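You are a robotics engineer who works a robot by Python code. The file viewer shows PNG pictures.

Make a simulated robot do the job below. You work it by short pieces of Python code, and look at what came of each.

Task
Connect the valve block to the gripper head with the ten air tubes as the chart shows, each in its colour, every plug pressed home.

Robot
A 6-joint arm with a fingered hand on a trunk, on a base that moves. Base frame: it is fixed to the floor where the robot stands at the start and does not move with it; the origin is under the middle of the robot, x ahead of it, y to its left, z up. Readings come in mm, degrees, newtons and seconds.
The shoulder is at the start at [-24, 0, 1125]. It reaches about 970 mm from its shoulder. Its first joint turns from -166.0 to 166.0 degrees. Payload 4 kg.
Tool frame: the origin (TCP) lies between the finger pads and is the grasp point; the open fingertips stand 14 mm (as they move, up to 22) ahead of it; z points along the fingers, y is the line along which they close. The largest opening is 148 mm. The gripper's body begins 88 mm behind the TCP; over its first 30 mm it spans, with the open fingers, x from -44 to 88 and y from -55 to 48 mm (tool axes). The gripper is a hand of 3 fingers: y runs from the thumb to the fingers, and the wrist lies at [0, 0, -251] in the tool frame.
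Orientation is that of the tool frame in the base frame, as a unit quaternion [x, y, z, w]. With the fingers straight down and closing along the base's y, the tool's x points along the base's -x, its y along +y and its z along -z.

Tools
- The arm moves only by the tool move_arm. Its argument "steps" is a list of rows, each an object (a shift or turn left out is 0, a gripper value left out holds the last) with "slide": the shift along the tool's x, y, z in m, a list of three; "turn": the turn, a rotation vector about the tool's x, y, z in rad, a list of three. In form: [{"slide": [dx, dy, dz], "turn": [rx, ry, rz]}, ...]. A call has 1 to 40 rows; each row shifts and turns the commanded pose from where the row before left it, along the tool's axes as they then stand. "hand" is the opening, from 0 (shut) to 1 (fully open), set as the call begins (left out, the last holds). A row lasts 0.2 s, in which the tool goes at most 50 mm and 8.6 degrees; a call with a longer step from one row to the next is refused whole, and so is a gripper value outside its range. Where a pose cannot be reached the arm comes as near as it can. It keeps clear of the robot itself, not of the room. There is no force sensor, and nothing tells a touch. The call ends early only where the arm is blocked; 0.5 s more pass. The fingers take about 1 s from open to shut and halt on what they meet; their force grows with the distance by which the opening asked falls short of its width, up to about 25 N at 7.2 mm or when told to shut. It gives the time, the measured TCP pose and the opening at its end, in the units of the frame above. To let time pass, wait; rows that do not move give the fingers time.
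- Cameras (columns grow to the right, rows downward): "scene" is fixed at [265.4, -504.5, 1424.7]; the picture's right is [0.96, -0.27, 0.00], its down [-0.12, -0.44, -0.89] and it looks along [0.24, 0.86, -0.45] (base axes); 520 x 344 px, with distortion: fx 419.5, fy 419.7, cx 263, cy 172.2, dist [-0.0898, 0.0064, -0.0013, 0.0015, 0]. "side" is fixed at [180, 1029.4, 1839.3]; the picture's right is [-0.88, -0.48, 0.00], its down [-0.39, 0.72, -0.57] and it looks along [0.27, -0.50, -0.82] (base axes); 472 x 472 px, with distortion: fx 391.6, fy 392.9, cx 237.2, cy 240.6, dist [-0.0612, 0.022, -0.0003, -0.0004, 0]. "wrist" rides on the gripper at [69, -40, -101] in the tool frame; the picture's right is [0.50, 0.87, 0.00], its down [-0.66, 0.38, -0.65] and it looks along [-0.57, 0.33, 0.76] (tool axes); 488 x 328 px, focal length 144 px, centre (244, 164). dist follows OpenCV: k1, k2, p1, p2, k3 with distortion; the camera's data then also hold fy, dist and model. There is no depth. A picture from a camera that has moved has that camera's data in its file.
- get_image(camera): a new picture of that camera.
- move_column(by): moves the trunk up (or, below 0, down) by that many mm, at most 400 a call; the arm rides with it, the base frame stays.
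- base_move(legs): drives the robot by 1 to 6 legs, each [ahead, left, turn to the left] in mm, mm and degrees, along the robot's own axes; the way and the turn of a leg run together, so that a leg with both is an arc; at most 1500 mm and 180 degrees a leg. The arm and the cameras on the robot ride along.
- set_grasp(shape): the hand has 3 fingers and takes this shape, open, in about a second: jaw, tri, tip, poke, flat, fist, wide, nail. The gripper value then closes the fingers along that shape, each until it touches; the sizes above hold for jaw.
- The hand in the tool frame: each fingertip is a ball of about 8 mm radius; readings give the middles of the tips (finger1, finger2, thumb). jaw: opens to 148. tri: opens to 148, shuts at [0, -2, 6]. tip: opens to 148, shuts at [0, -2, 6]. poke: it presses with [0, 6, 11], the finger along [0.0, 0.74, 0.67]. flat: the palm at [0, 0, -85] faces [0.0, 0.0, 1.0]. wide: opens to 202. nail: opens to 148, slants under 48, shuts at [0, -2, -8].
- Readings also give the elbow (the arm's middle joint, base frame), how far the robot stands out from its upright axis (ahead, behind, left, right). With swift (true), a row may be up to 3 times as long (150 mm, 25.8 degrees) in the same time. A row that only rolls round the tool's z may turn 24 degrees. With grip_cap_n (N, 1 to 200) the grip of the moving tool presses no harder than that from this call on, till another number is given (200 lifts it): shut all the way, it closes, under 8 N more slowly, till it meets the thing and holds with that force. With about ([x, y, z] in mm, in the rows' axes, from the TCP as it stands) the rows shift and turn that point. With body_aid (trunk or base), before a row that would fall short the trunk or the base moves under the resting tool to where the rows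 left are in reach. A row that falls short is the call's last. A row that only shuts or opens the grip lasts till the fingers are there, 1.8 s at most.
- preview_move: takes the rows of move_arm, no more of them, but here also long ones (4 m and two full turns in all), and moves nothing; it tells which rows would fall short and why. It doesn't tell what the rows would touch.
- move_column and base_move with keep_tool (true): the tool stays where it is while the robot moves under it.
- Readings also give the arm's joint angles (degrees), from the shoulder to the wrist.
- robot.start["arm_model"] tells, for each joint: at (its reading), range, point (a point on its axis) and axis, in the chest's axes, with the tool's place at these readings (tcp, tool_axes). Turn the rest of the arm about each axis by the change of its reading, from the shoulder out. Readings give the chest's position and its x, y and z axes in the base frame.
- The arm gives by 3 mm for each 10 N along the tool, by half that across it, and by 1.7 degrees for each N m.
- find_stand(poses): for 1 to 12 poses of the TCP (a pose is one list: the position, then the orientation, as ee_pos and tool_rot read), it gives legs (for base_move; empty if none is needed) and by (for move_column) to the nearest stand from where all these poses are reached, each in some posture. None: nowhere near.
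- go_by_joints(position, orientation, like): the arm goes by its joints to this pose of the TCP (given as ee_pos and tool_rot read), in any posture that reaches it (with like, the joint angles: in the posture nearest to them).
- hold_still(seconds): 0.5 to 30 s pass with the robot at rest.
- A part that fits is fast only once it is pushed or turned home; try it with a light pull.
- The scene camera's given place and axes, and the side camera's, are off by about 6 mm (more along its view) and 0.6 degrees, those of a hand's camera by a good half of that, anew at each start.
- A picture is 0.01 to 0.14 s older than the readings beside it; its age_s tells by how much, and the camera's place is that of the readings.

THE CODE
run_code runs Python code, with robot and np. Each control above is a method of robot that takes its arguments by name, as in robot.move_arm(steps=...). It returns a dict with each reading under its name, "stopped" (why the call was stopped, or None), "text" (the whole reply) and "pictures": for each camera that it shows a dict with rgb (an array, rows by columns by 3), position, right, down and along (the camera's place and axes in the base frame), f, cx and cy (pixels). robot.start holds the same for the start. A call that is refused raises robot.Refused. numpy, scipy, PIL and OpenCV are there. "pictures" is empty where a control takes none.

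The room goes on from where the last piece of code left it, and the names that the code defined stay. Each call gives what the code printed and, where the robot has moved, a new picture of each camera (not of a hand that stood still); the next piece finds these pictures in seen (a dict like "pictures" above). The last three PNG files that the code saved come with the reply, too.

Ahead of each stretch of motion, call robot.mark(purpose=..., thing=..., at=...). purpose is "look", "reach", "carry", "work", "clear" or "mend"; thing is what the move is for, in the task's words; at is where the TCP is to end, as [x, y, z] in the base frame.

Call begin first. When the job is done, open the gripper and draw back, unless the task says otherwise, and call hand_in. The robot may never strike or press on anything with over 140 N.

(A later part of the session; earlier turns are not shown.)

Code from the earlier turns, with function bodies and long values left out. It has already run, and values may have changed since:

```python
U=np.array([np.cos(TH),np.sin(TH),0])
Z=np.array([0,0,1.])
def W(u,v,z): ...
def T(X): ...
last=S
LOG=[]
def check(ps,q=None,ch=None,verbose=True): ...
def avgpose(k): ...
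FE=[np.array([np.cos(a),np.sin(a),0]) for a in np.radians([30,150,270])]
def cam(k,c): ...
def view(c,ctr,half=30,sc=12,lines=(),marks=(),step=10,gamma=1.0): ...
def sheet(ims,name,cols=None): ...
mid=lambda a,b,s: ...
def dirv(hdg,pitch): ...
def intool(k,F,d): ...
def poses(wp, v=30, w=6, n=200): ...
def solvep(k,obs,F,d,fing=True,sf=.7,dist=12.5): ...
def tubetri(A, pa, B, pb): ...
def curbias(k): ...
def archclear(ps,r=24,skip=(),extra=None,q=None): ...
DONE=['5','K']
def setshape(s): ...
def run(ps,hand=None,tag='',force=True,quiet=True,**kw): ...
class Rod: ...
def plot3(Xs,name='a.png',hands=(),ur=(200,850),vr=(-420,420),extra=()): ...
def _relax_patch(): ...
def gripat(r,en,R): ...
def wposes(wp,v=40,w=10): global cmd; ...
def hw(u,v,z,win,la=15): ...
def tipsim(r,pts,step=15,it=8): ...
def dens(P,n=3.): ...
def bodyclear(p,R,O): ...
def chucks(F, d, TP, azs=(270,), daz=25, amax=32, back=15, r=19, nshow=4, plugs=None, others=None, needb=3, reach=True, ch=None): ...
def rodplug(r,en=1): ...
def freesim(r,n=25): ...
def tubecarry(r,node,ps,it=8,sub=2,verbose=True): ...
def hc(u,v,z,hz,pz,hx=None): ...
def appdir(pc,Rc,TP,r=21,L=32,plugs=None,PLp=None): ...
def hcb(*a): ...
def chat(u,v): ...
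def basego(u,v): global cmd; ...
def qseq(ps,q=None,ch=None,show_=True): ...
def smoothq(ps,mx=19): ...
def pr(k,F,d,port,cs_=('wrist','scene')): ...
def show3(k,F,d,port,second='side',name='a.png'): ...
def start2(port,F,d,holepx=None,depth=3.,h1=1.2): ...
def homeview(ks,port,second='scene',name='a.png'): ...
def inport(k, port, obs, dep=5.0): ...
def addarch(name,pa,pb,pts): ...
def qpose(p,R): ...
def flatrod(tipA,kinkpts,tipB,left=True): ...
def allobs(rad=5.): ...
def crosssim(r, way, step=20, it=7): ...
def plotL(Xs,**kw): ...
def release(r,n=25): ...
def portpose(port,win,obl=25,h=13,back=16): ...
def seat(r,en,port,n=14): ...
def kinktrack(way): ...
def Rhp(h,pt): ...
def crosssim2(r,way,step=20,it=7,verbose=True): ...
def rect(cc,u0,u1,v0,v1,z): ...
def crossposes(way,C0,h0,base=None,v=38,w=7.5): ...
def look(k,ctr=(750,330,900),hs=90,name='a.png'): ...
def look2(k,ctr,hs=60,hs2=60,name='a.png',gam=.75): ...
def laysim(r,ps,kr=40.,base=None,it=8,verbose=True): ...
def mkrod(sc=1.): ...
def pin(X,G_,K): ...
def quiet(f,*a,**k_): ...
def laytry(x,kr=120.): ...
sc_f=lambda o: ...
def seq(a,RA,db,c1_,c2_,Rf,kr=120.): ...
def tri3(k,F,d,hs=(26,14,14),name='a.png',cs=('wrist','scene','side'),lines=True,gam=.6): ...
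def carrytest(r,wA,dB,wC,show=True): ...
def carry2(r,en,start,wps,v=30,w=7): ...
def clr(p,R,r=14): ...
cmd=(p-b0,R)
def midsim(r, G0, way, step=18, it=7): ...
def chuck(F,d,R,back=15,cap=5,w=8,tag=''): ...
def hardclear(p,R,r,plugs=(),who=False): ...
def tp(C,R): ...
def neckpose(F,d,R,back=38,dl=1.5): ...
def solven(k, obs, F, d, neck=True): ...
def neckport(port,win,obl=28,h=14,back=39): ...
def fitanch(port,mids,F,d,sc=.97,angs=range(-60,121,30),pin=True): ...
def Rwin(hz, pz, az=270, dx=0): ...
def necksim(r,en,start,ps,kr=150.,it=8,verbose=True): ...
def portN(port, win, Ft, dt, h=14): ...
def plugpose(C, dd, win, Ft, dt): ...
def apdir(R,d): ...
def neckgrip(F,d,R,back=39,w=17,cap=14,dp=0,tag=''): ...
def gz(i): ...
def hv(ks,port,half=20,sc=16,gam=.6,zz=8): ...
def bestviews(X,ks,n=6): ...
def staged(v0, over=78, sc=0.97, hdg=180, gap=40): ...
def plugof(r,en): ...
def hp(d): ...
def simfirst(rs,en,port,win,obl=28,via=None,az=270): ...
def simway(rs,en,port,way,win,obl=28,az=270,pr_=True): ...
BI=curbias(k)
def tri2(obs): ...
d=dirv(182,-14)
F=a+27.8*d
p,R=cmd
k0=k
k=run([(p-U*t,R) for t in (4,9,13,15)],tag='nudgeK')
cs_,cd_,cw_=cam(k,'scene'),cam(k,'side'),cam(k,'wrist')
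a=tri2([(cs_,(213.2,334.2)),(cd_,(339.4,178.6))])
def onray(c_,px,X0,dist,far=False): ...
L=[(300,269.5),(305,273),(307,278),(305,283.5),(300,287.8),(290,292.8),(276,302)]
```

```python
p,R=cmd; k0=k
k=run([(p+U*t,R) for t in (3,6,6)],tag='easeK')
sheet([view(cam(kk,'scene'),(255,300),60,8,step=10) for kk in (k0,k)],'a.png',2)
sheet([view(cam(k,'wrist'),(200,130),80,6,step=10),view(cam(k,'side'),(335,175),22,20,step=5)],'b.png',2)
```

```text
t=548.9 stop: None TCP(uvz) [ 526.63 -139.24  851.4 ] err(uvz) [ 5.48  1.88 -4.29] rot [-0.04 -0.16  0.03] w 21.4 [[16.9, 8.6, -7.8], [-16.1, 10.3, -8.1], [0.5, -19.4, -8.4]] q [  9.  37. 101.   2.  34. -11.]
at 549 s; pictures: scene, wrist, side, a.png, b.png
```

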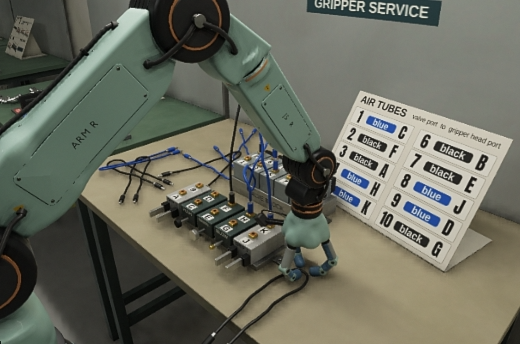

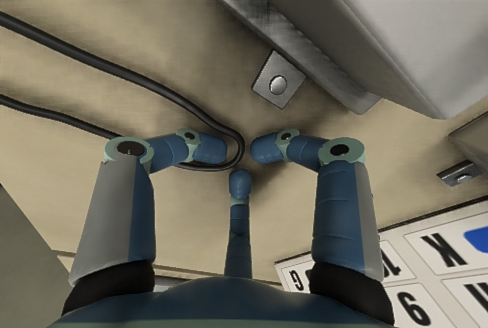

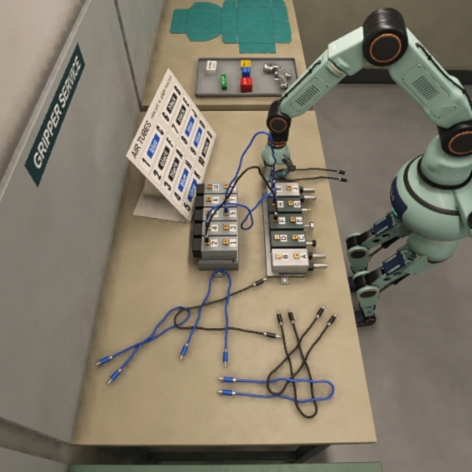

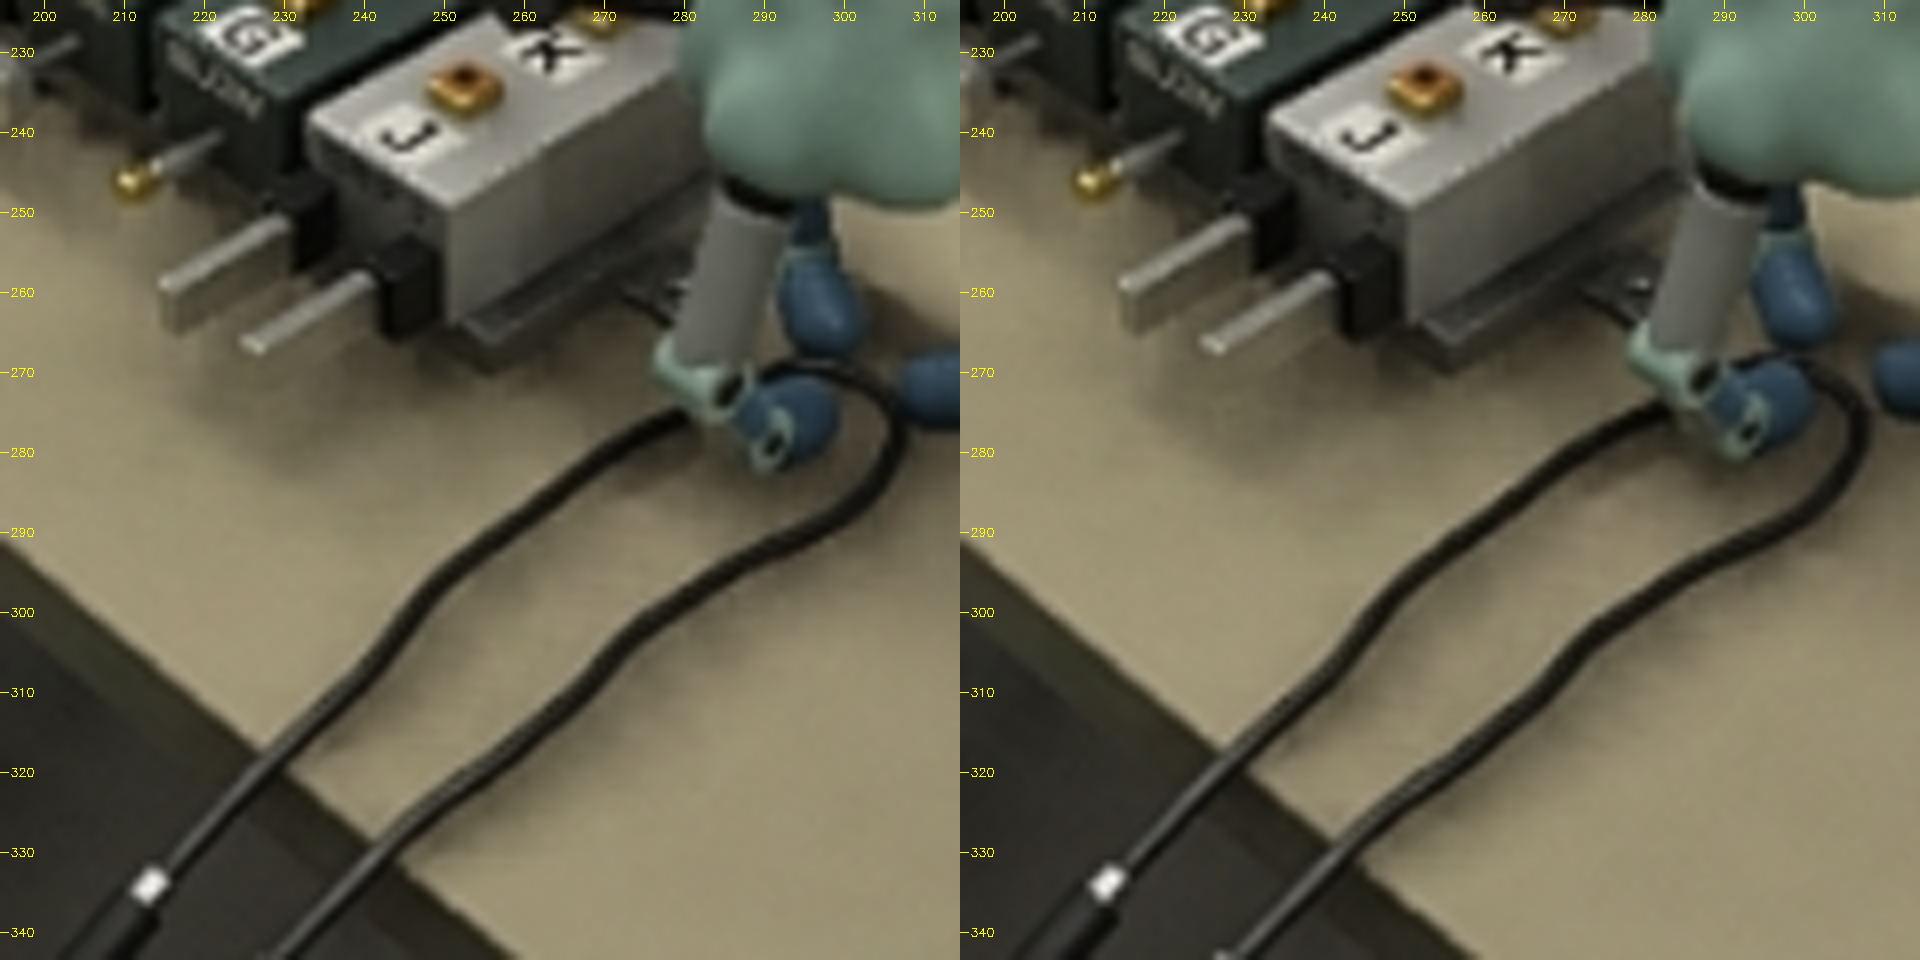

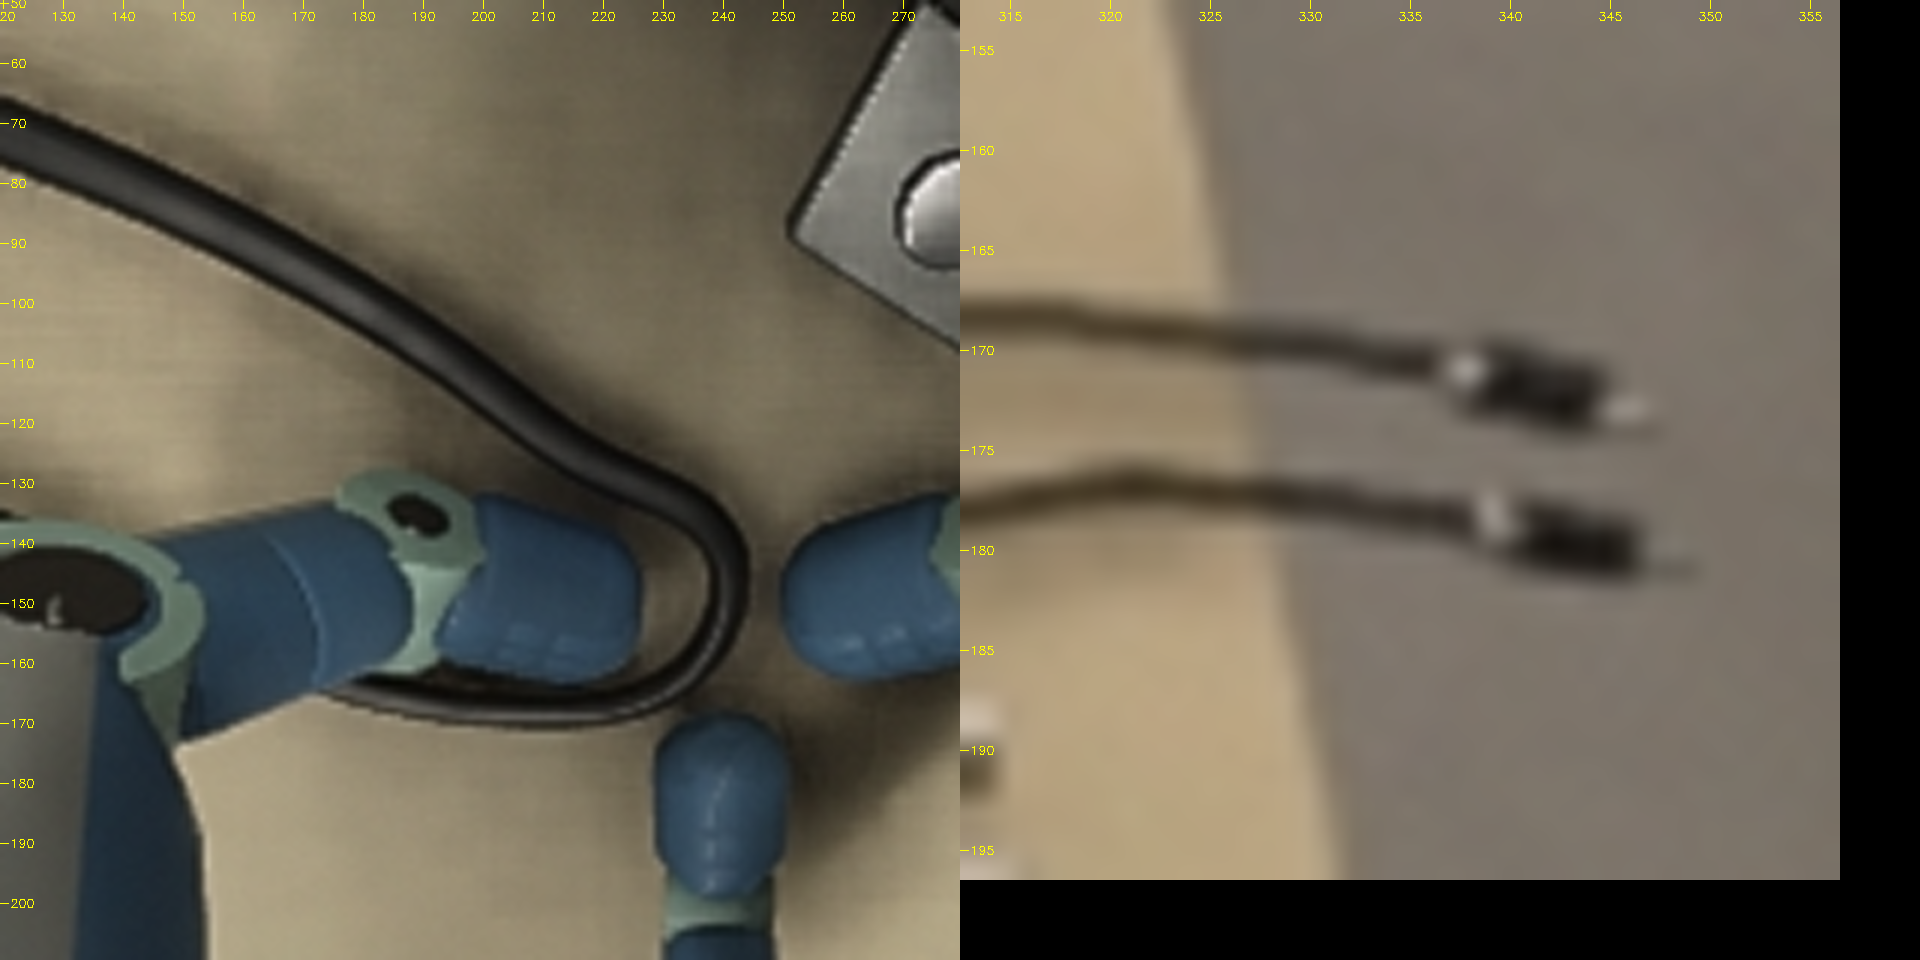

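```python
d=dirv(182,-20); F=a+27.8*d
Rg=Rwin(182,-56,270); pg,_=neckpose(F,d,Rg,back=39,dl=0); print(hardclear(pg,Rg,16.5,DONE,True))
robot.mark(purpose='reach',thing='left plug of the black tube for 7-E',at=[float(x) for x in pg])
p,R=cmd
ps=poses([(p+Z*22-U*2,R),(p+W(-50,-4,62),mid(R,Rg,.3)),(W(365,-140,930),mid(R,Rg,.8))],v=34,w=7)
k=run(ps,tag='offK'); k=setshape('jaw'); 
def hoverneck(F,d,Rg,back=39,dist=17,w=26,via=(),tag='hoverNeck',v=18,dl=0):
    pg,_=neckpose(F,d,Rg,back=back,dl=dl); ad=apdir(Rg,d); wp=list(via)+[(pg+ad*(dist+22)-BI,Rg),(pg+ad*dist-BI,Rg)]
    ps=smoothq(poses(wp,v=v,w=6)); print('rows',len(ps),'hard',min(hardclear(p_+BI,R_,8+w/2,DONE) for p_,R_ in ps).round(1),'arch',min(archclear(ps,8+w/2)))
    return run(ps,hand=w/148,tag=tag)
k=hoverneck(F,d,Rg,v=14)
tri3(k,F,d,(30,16,14))
```

```text
(-1.7, 'table', 'f1.7')
t=551.1 stop: None TCP(uvz) [ 370.11 -138.21  925.8 ] err(uvz) [ 5.11  1.79 -4.2 ] rot [ 0.17  0.12 -0.02] w 21.4 [[16.9, 8.6, -7.8], [-16.1, 10.3, -8.1], [0.5, -19.4, -8.4]] q [ 10.  28. 110.  -4.  62.  -8.]
rows 9 hard 8.3 arch 103
t=554.3 stop: None TCP(uvz) [ 309.05 -134.22  868.2 ] err(uvz) [ 4.03 -0.03 -4.33] rot [0.11 0.07 0.17] w 30.8 [[15.4, 8.9, 4.7], [-15.0, 8.5, 4.9], [-0.7, -24.6, 4.9]] q [  9.  34. 117.  -6.  56.  -6.]
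wrist {'tip': (222.1, 111.2), 'front': (227.9, 119.1), 'rear': (238.9, 134.2), 'end': (242.4, 139.0)}
scene {'tip': (196.2, 352.8), 'front': (201.9, 346.5), 'rear': (211.6, 335.8), 'end': (214.3, 332.8)}
side {'tip': (349.3, 181.0), 'front': (346.0, 180.2), 'rear': (340.1, 178.8), 'end': (338.4, 178.3)}
at 554 s; pictures: scene, wrist, side, a.png
```

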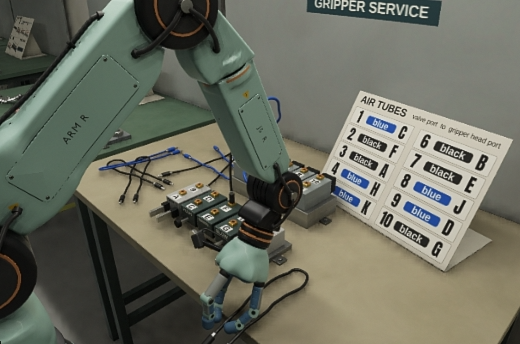

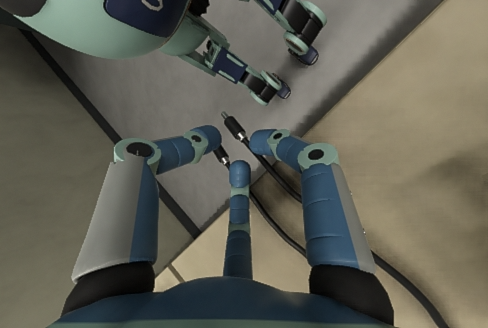

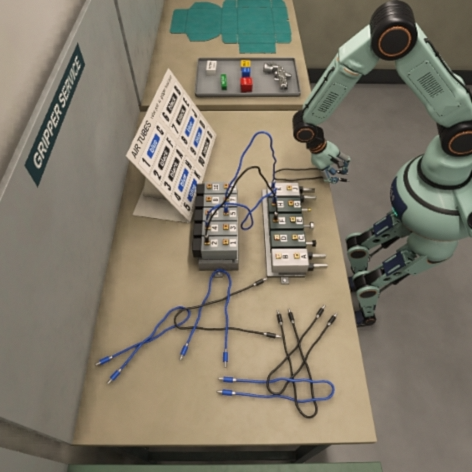

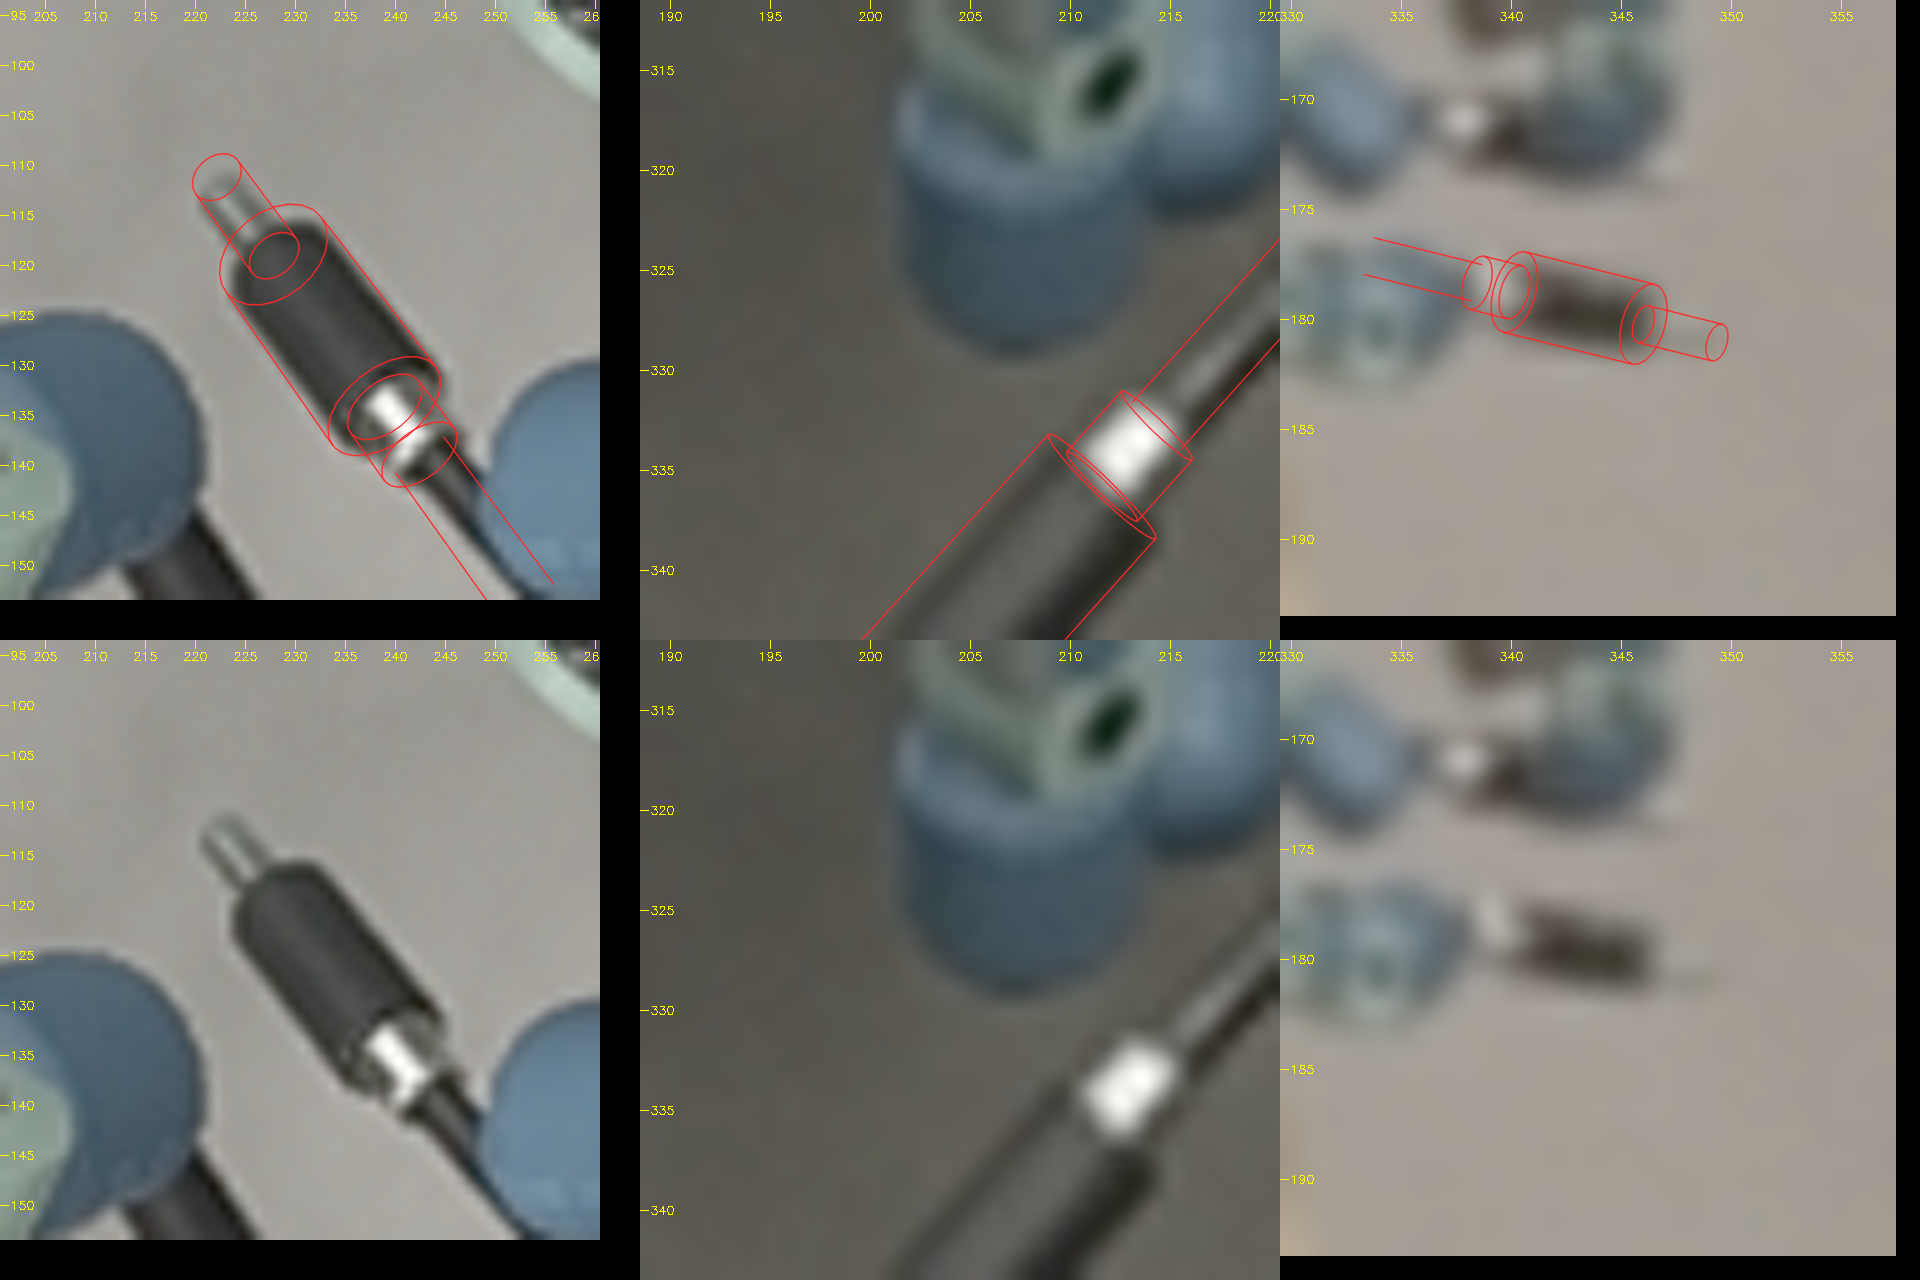

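```python
F,d=solvep(k,[('wrist','tip',(223.0,113.1)),('wrist','front',(228.5,120.3)),('wrist','rear',(239.3,134.1)),('wrist','end',(242.8,138.4)),('scene','fer',(213.0,334.1),.6),('side','fer',(339.3,178.4),.4),('side','front',(346.2,180.1),.4)],F,d,fing=False)
print(T(F).round(1),hp(d)); BI=curbias(k); print(T(BI))
Rg=Rwin(hp(d)[0],-56,270)
k=neckgrip(F,d,Rg,back=39,w=17,cap=14,dp=-1.0*(d-(d@Rg[:,2])*Rg[:,2])/np.linalg.norm(d-(d@Rg[:,2])*Rg[:,2]))
tri3(k,F,d,(30,16,14))
```

```text
res [-0.2 -0.  -0.1 -0.2 -0.1 -0.  -0.2  0.2 -0.3 -0.  -0.1  0.6 -1.3  0.3]
[ 266.2 -135.7  832.7] (186, -23)
[ 3.86  0.27 -3.76]
(-2.0, 'table', 'f1.7') [ -3.9   2.  -15.8]
t=555.6 stop: None TCP(uvz) [ 305.5  -129.93  854.7 ] err(uvz) [ 4.42  2.21 -2.02] rot [-0.38 -0.19 -0.08] w 15.9 [[14.0, 7.8, 5.9], [-12.2, 4.9, 4.6], [0.3, -17.0, 5.6]] q [  7.  35. 118.  -8.  53.  -6.]
tips: dist to axis [16.4 10.6 16.3] along [-43.8 -43.5 -30.5]
t=556.9 stop: None TCP(uvz) [ 305.54 -130.06  852.4 ] err(uvz) [ 4.46  2.08 -4.32] rot [-0.07  0.01 -0.07] w 0.0 [[7.9, 3.3, 7.2], [-8.6, 2.0, 6.9], [-0.2, -7.9, 5.0]] q [  8.  36. 118.  -8.  53.  -7.]
tips: dist to axis [9.9 7.7 6.9] along [-39.7 -39.3 -35.4]
wrist {'tip': (215.6, 115.8), 'front': (221.0, 124.5), 'rear': (231.5, 141.4), 'end': (234.9, 146.8)}
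scene {'tip': (197.4, 353.8), 'front': (202.7, 347.1), 'rear': (211.5, 335.7), 'end': (214.1, 332.5)}
side {'tip': (348.9, 181.0), 'front': (345.7, 180.2), 'rear': (340.1, 178.8), 'end': (338.5, 178.4)}
at 557 s; pictures: scene, wrist, side, a.png
```

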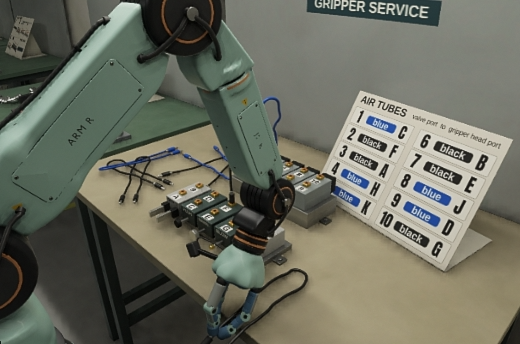

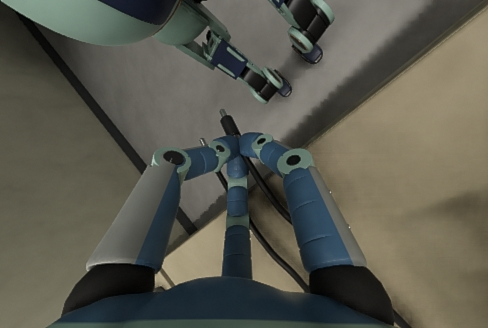

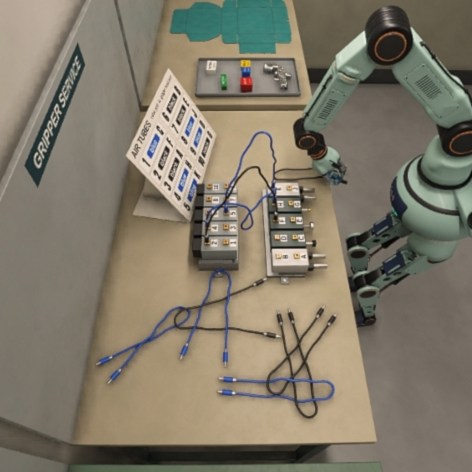

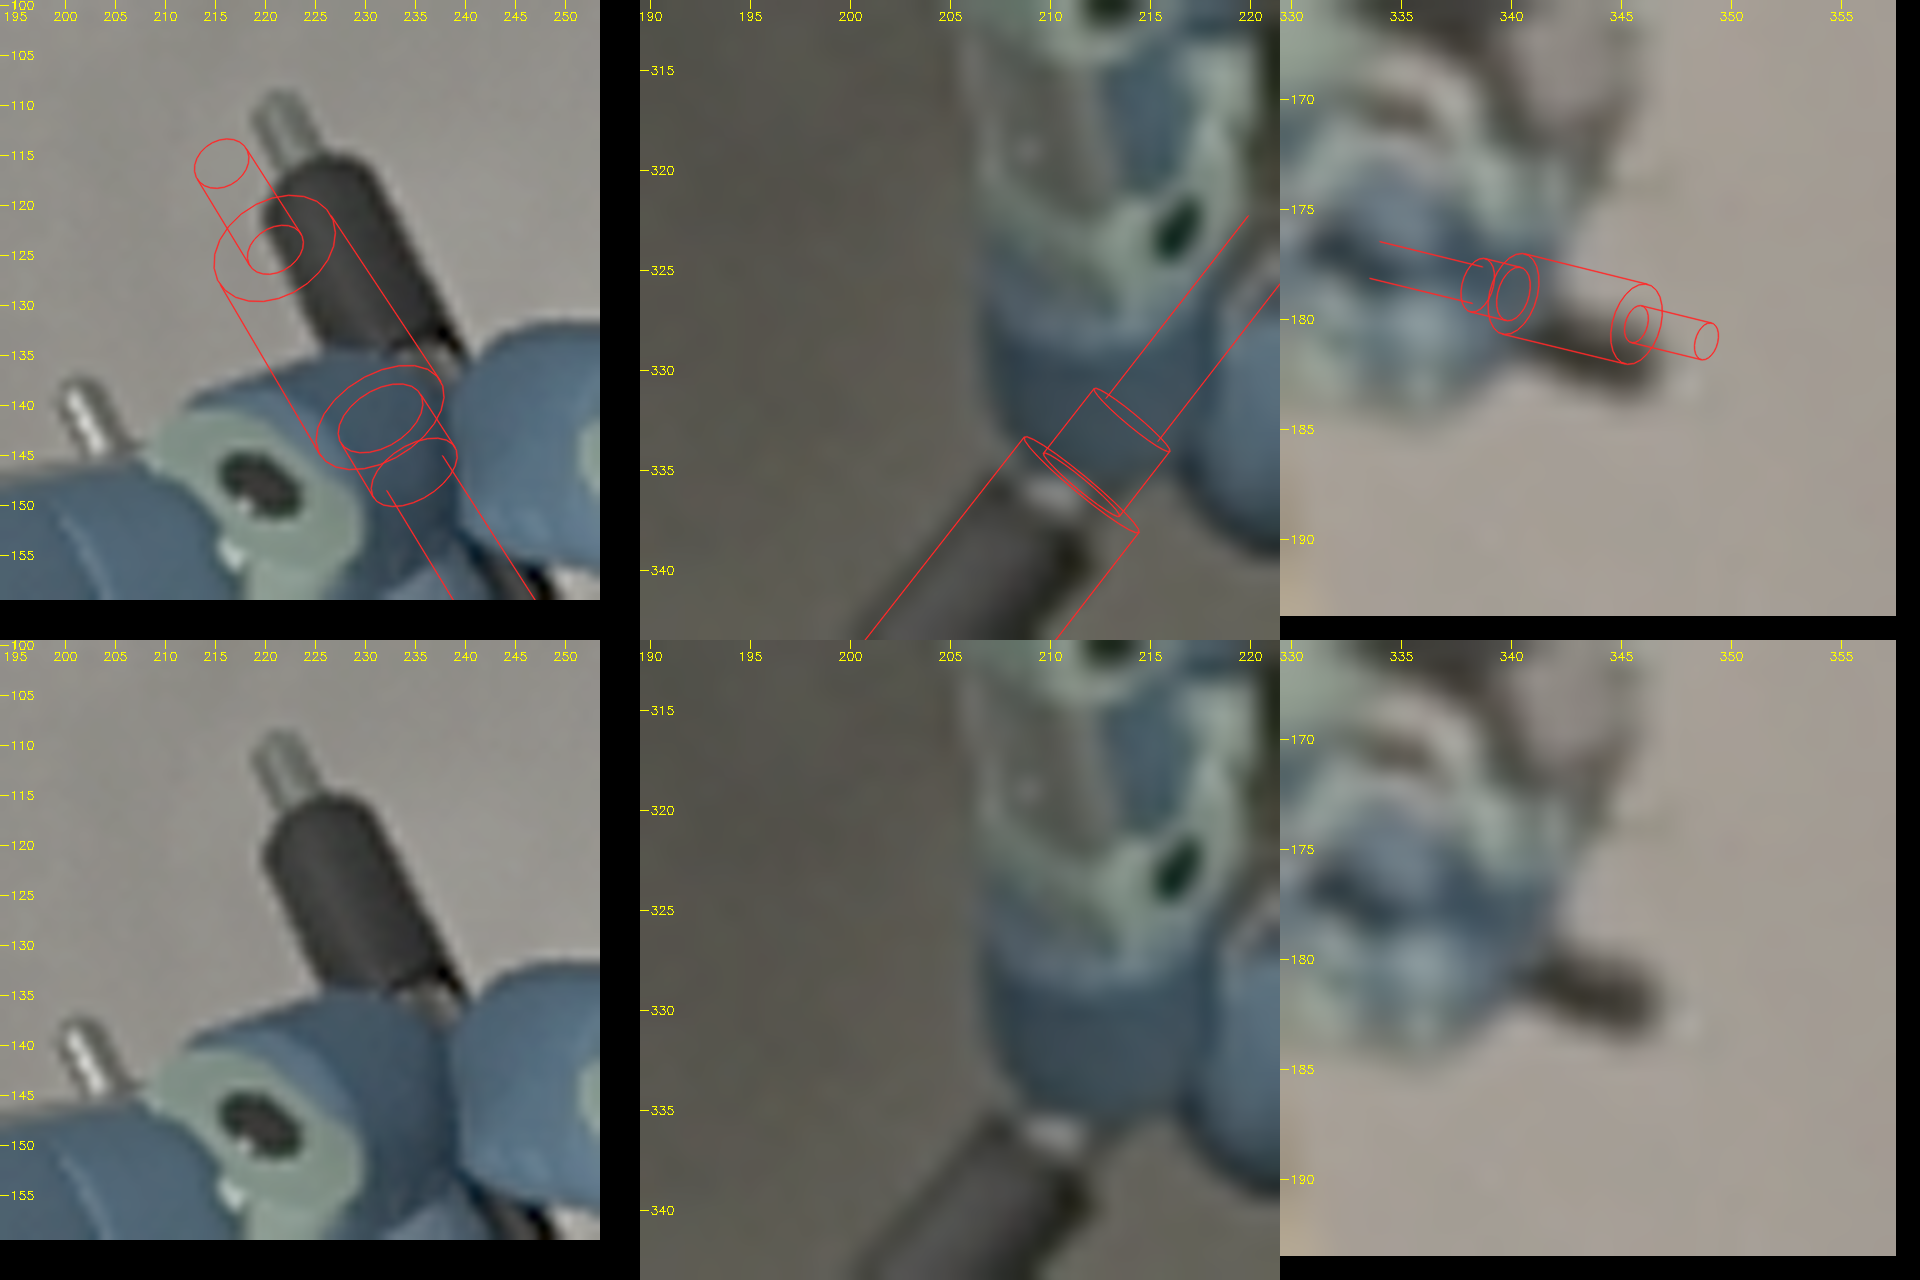

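```python
F,d=solven(k,[('wrist','tip',(221.4,110.9)),('wrist','front',(225.7,119.8)),('wrist','rear',(234.3,137.0),1.),('scene','rear',(209.6,337.2),.6),('side','front',(346.2,181.9),.5)],F,d)
Ft,dt=intool(k,F,d)
def mkrod(sc=.97):
    r=Rod(mp=.068,w=2.3e-4); r.L=r.L.copy(); r.L[1:-1]*=sc; return r
rs=staged(-152,over=84)
for en in (0,1): F_,d_=plugof(rs,en); print(en,T(F_).round(),hp(d_))
def carryps(way,port,win,h=16,v=30,w=6):
    wp=[plugpose(W(*x[:3]),dirv(x[3],x[4]),x[5],Ft,dt) for x in way]+[portN(port,win,Ft,dt,h=h)]
    return smoothq(poses([(p_-BI,R_) for p_,R_ in wp],v=v,w=w))
def simps(r,en,ps,port):
    pe=ps[-1]; r,Xs=necksim(r,en,(cmd[0]+BI,cmd[1]),[(p_+BI,R_) for p_,R_ in ps+[(pe[0]-Z*16,pe[1])]],verbose=False); r=quiet(seat,r,en,port); F2,d2=plugof(r,1-en)
    print('other plug',T(F2).round(),hp(d2),'kink',r.X()[14].round(),'\n   track',[tuple(X[0 if en else -1].round().astype(int).tolist()) for X in Xs[::3]]); return r
out=[]; PS=[]
for win,dv in ((-45,0),(-45,-50),(-70,-50)):
    way=[(275,-140,900,183,-30,0),(320,-150+dv*.4,1060,170,-40,win*.3),(400,-140+dv,1160,150,-45,win*.7),(455,-80+dv,1120,120,-55,win),(480,30,1025,105,-72,win),(486,88,970,100,-85,win)]
    ps=carryps(way,'E',win); PS.append(ps); print(win,len(ps),archclear(ps,8)[-14:]); check(ps); r_=simps(rs,1,ps,'E'); out.append(r_.X()[::-1])
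plot3(out,ur=(200,850),vr=(-400,400));
```

```text
res [ 0.1  0.1 -0.3 -0.2 -0.6 -0.1  0.3 -0.2 -0.5  0.6 -0.1 -0.5  0.6] back 41.7
in tool F [  3.33 -19.31  43.59] d [ 0.07 -0.47  0.88] a' 61 az -81
0 [ 276. -175.  802.] (180, -36)
1 [ 276. -129.  802.] (180, -36)
-45 28 [169, 156, 139, 115, 90, 67, 49, 39, 41, 57, 45, 36, 36, 37]
rows 28 ik True margin 21 maxdq 12 min|j5| 40 clear 20 table:fing q [-33.  19. 113. -48.  46. 105.]
other plug [ 424. -203.  859.] (236, -28) kink [ 578.  -80. 1036.] 
   track [(264, -172, 796), (265, -158, 797), (272, -155, 788), (283, -154, 777), (332, -205, 844), (416, -222, 854), (417, -222, 853), (417, -221, 853), (417, -220, 853), (417, -218, 853)]
-45 29 [195, 175, 151, 124, 98, 73, 52, 39, 40, 56, 46, 37, 36, 37]
rows 29 ik True margin 20 maxdq 12 min|j5| 40 clear 20 table:fing q [-33.  19. 113. -48.  46. 105.]
other plug [ 429. -215.  859.] (240, -27) kink [ 579.  -82. 1031.] 
   track [(264, -172, 796), (265, -158, 797), (272, -154, 789), (283, -150, 779), (332, -232, 849), (419, -264, 854), (419, -264, 853), (419, -263, 853), (419, -261, 853), (421, -246, 853)]
-70 30 [156, 138, 113, 87, 65, 50, 48, 29, 24, 38, 39, 23, 20, 20]
rows 30 ik True margin 17 maxdq 9 min|j5| 54 clear 20 table:fing q [-33.  25. 102. -38.  60. 118.]
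other plug [ 426. -221.  859.] (241, -27) kink [ 578.  -84. 1026.] 
   track [(264, -172, 796), (265, -158, 797), (272, -153, 789), (283, -150, 779), (332, -237, 844), (417, -274, 854), (418, -274, 853), (418, -273, 853), (418, -271, 853), (419, -258, 853), (419, -246, 853)]
at 557 s; pictures: a.png
```

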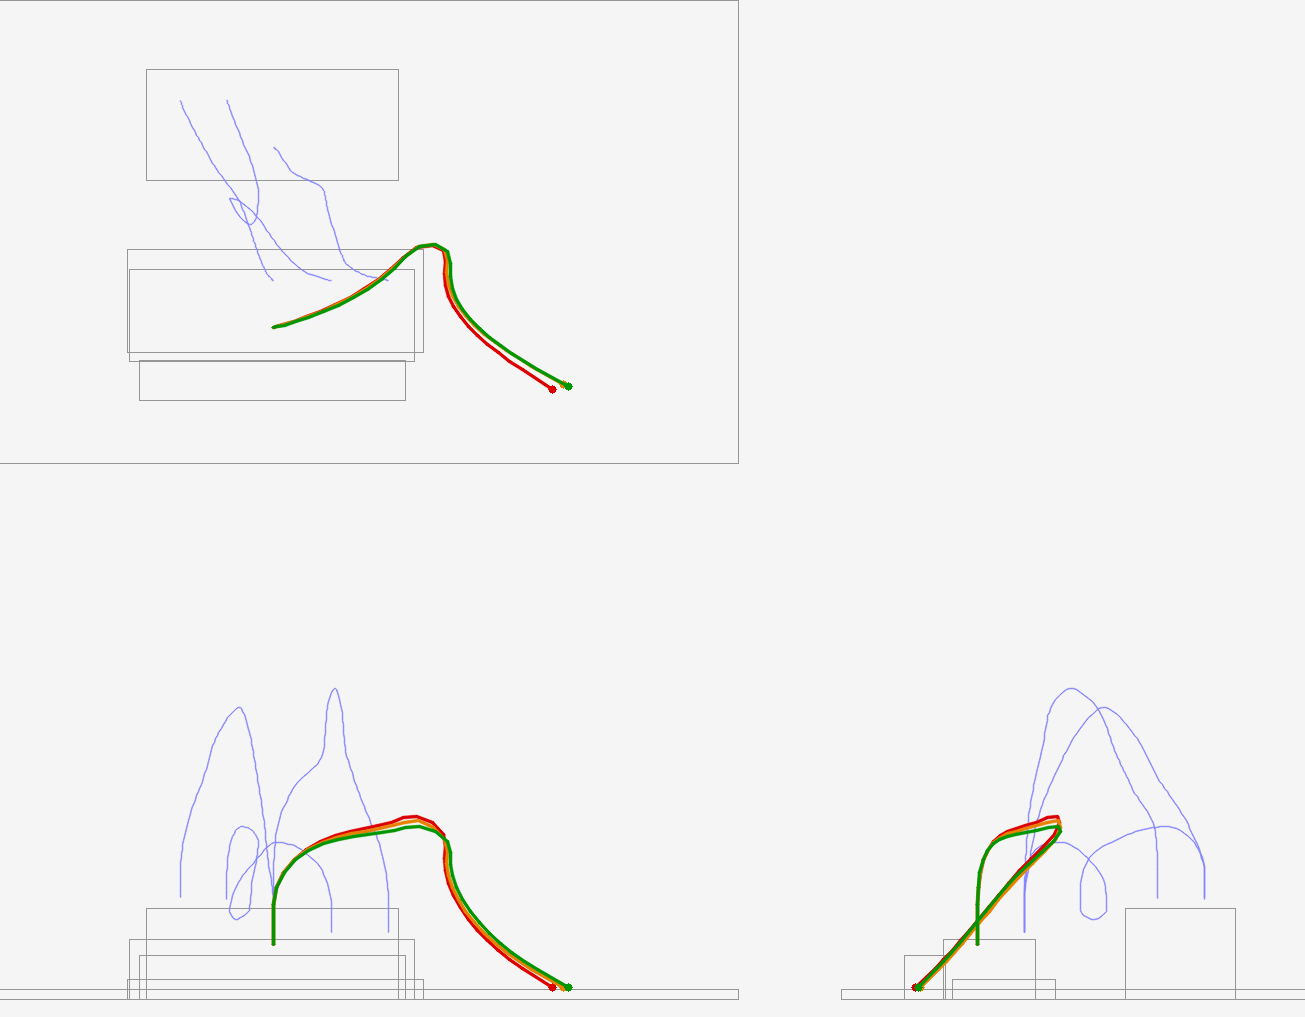

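```python
out=[]; PS=[]; RS=[]
for win,hu,hv_,hz in ((-45,480,-150,1190),(-60,500,-110,1190),(-80,500,-80,1200),(-30,470,-170,1200)):
    way=[(275,-140,900,183,-30,0),(320,-150,1060,175,-40,win*.3),(400,hv_-10,1170,170,-45,win*.7),(hu,hv_,hz-30,180+win,-55,win),(485,hv_*.4+30,1060,110,-68,win),(486,80,975,100,-84,win)]
    ps=carryps(way,'E',win); PS.append(ps); print(win,len(ps),archclear(ps,8)[-16:]); check(ps); r_=simps(rs,1,ps,'E'); out.append(r_.X()[::-1]); RS.append(r_)
plot3(out,ur=(200,850),vr=(-400,400));
```

```text
-45 31 [164, 165, 168, 155, 133, 110, 86, 63, 44, 32, 36, 54, 45, 36, 36, 37]
rows 31 ik True margin 17 maxdq 12 min|j5| 40 clear 20 table:fing q [-33.  19. 113. -48.  46. 105.]
other plug [ 498. -200.  859.] (297, -26) kink [ 367.  -61. 1036.] 
   track [(264, -172, 796), (265, -158, 797), (272, -156, 787), (282, -157, 777), (382, -200, 854), (495, -234, 854), (508, -243, 854), (508, -243, 853), (508, -242, 853), (508, -240, 853), (507, -235, 853)]
-60 32 [128, 131, 136, 141, 119, 95, 76, 57, 38, 25, 26, 44, 39, 27, 26, 26]
rows 32 ik True margin 14 maxdq 9 min|j5| 51 clear 20 table:fing q [-34.  23. 107. -42.  55. 113.]
other plug [ 495. -181.  859.] (301, -24) kink [ 345.  -43. 1022.] 
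   track [(264, -172, 796), (265, -158, 797), (272, -156, 788), (282, -158, 777), (362, -188, 854), (485, -201, 854), (504, -213, 854), (505, -214, 853), (504, -213, 853), (504, -212, 853), (504, -211, 853)]
-80 34 [110, 118, 127, 133, 121, 95, 65, 41, 32, 20, 14, 31, 40, 22, 16, 15]
rows 34 ik True margin 9 maxdq 8 min|j5| 54 clear 20 table:fing q [-33.  28.  97. -34.  65. 123.]
other plug [ 488. -167.  859.] (302, -24) kink [ 335.  -30. 1018.] 
   track [(264, -172, 796), (265, -158, 797), (272, -156, 788), (282, -158, 777), (332, -179, 848), (475, -179, 854), (497, -192, 854), (498, -197, 854), (498, -197, 853), (498, -196, 853), (497, -195, 853), (497, -193, 853)]
-30 31 [186, 187, 176, 154, 131, 108, 86, 66, 49, 41, 46, 57, 52, 45, 44, 43]
rows 31 ik True margin 18 maxdq 15 min|j5| 31 clear 20 table:fing q [-32.  15. 119. -54.  37.  96.]
other plug [ 518. -200.  859.] (301, -26) kink [ 375.  -68. 1033.] 
   track [(264, -172, 796), (265, -158, 797), (272, -156, 788), (282, -157, 777), (358, -203, 855), (516, -249, 854), (533, -257, 854), (533, -256, 853), (532, -255, 853), (532, -254, 853), (529, -239, 853)]
at 557 s; pictures: a.png
```

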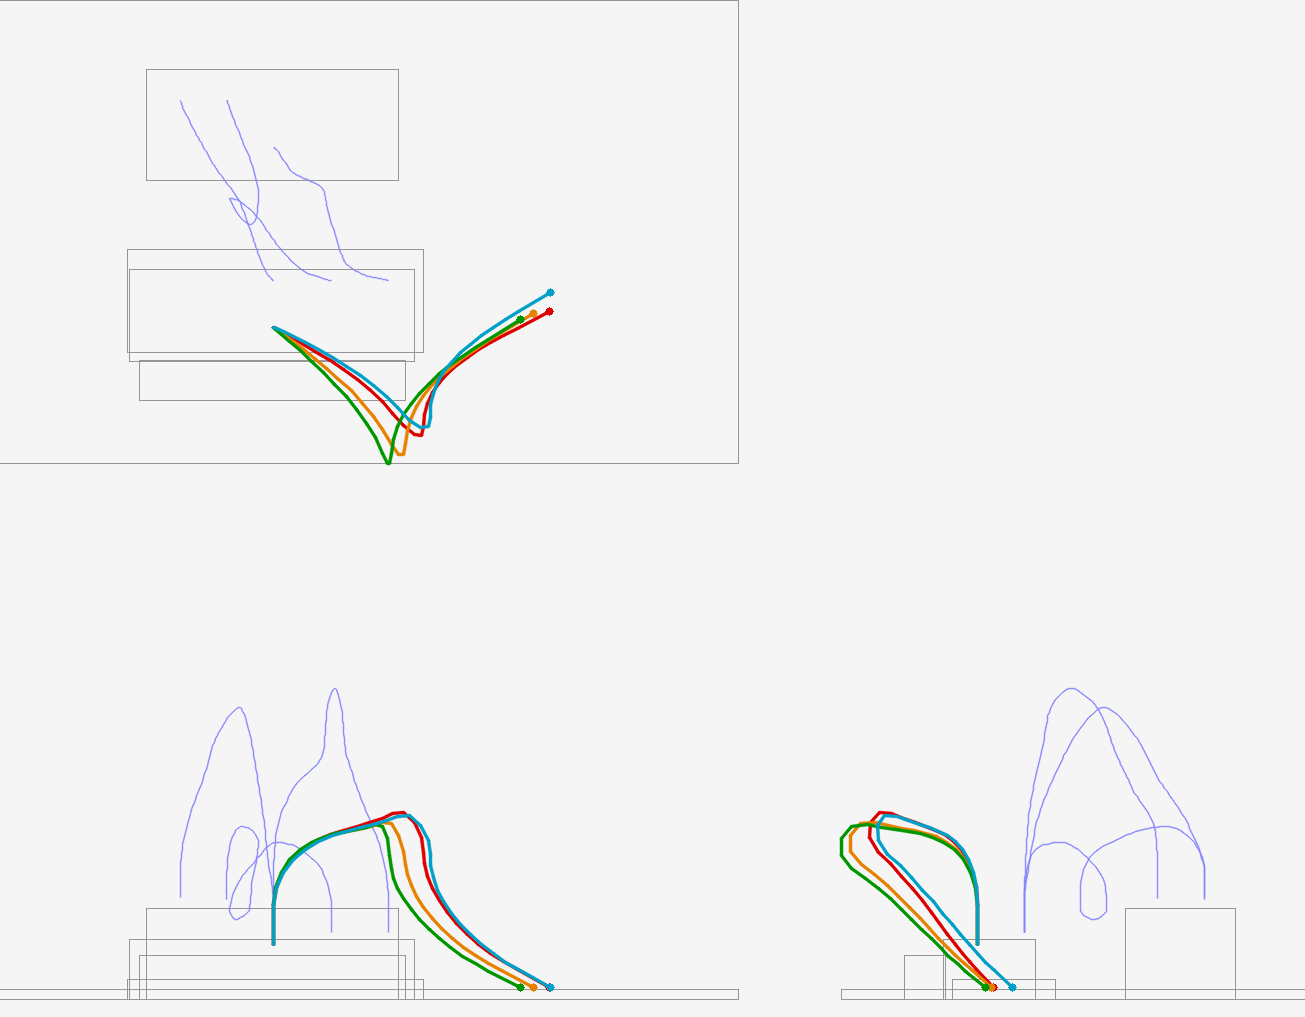

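```python
robot.mark(purpose='carry',thing='black tube plug to head port E',at=[float(x) for x in PS[0][-1][0]])
k=run(PS[0],tag='toE'); print(last['fingertips'])
p,R=avgpose(k); F,d=p+R@Ft,R@dt
tri3(k,F,d,(24,14,14)); pr(k,F,d,'E',('wrist','scene','side'))
```

```text
t=563.8 stop: None TCP(uvz) [482.11  98.35 990.7 ] err(uvz) [ 2.88  0.48 -4.34] rot [ 0.02 -0.23 -0.  ] w 0.0 [[7.9, 3.3, 7.2], [-8.7, 2.9, 7.7], [-0.5, -7.2, 4.6]] q [-33.  20. 113. -48.  46. 105.]
[[7.9, 3.3, 7.2], [-8.7, 2.9, 7.7], [-0.5, -7.2, 4.6]]
wrist {'tip': (221.4, 111.0), 'front': (225.6, 119.7), 'rear': (233.7, 136.9), 'end': (236.3, 142.4)}
scene {'tip': (213.6, 204.3), 'front': (213.3, 199.0), 'rear': (212.6, 189.7), 'end': (212.4, 186.9)}
side {'tip': (293.1, 215.7), 'front': (293.7, 212.8), 'rear': (294.7, 207.5), 'end': (295.0, 206.0)}
wrist {'tip': (221.4, 111.0), 'front': (225.6, 119.7), 'rear': (233.7, 136.9), 'end': (236.3, 142.4)} hole [217.7 102.8]
scene {'tip': (213.6, 204.3), 'front': (213.3, 199.0), 'rear': (212.6, 189.7), 'end': (212.4, 186.9)} hole [214.4 210.2]
side {'tip': (293.1, 215.7), 'front': (293.7, 212.8), 'rear': (294.7, 207.5), 'end': (295.0, 206.0)} hole [292.4 218.7]
at 564 s; pictures: scene, wrist, side, a.png
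```

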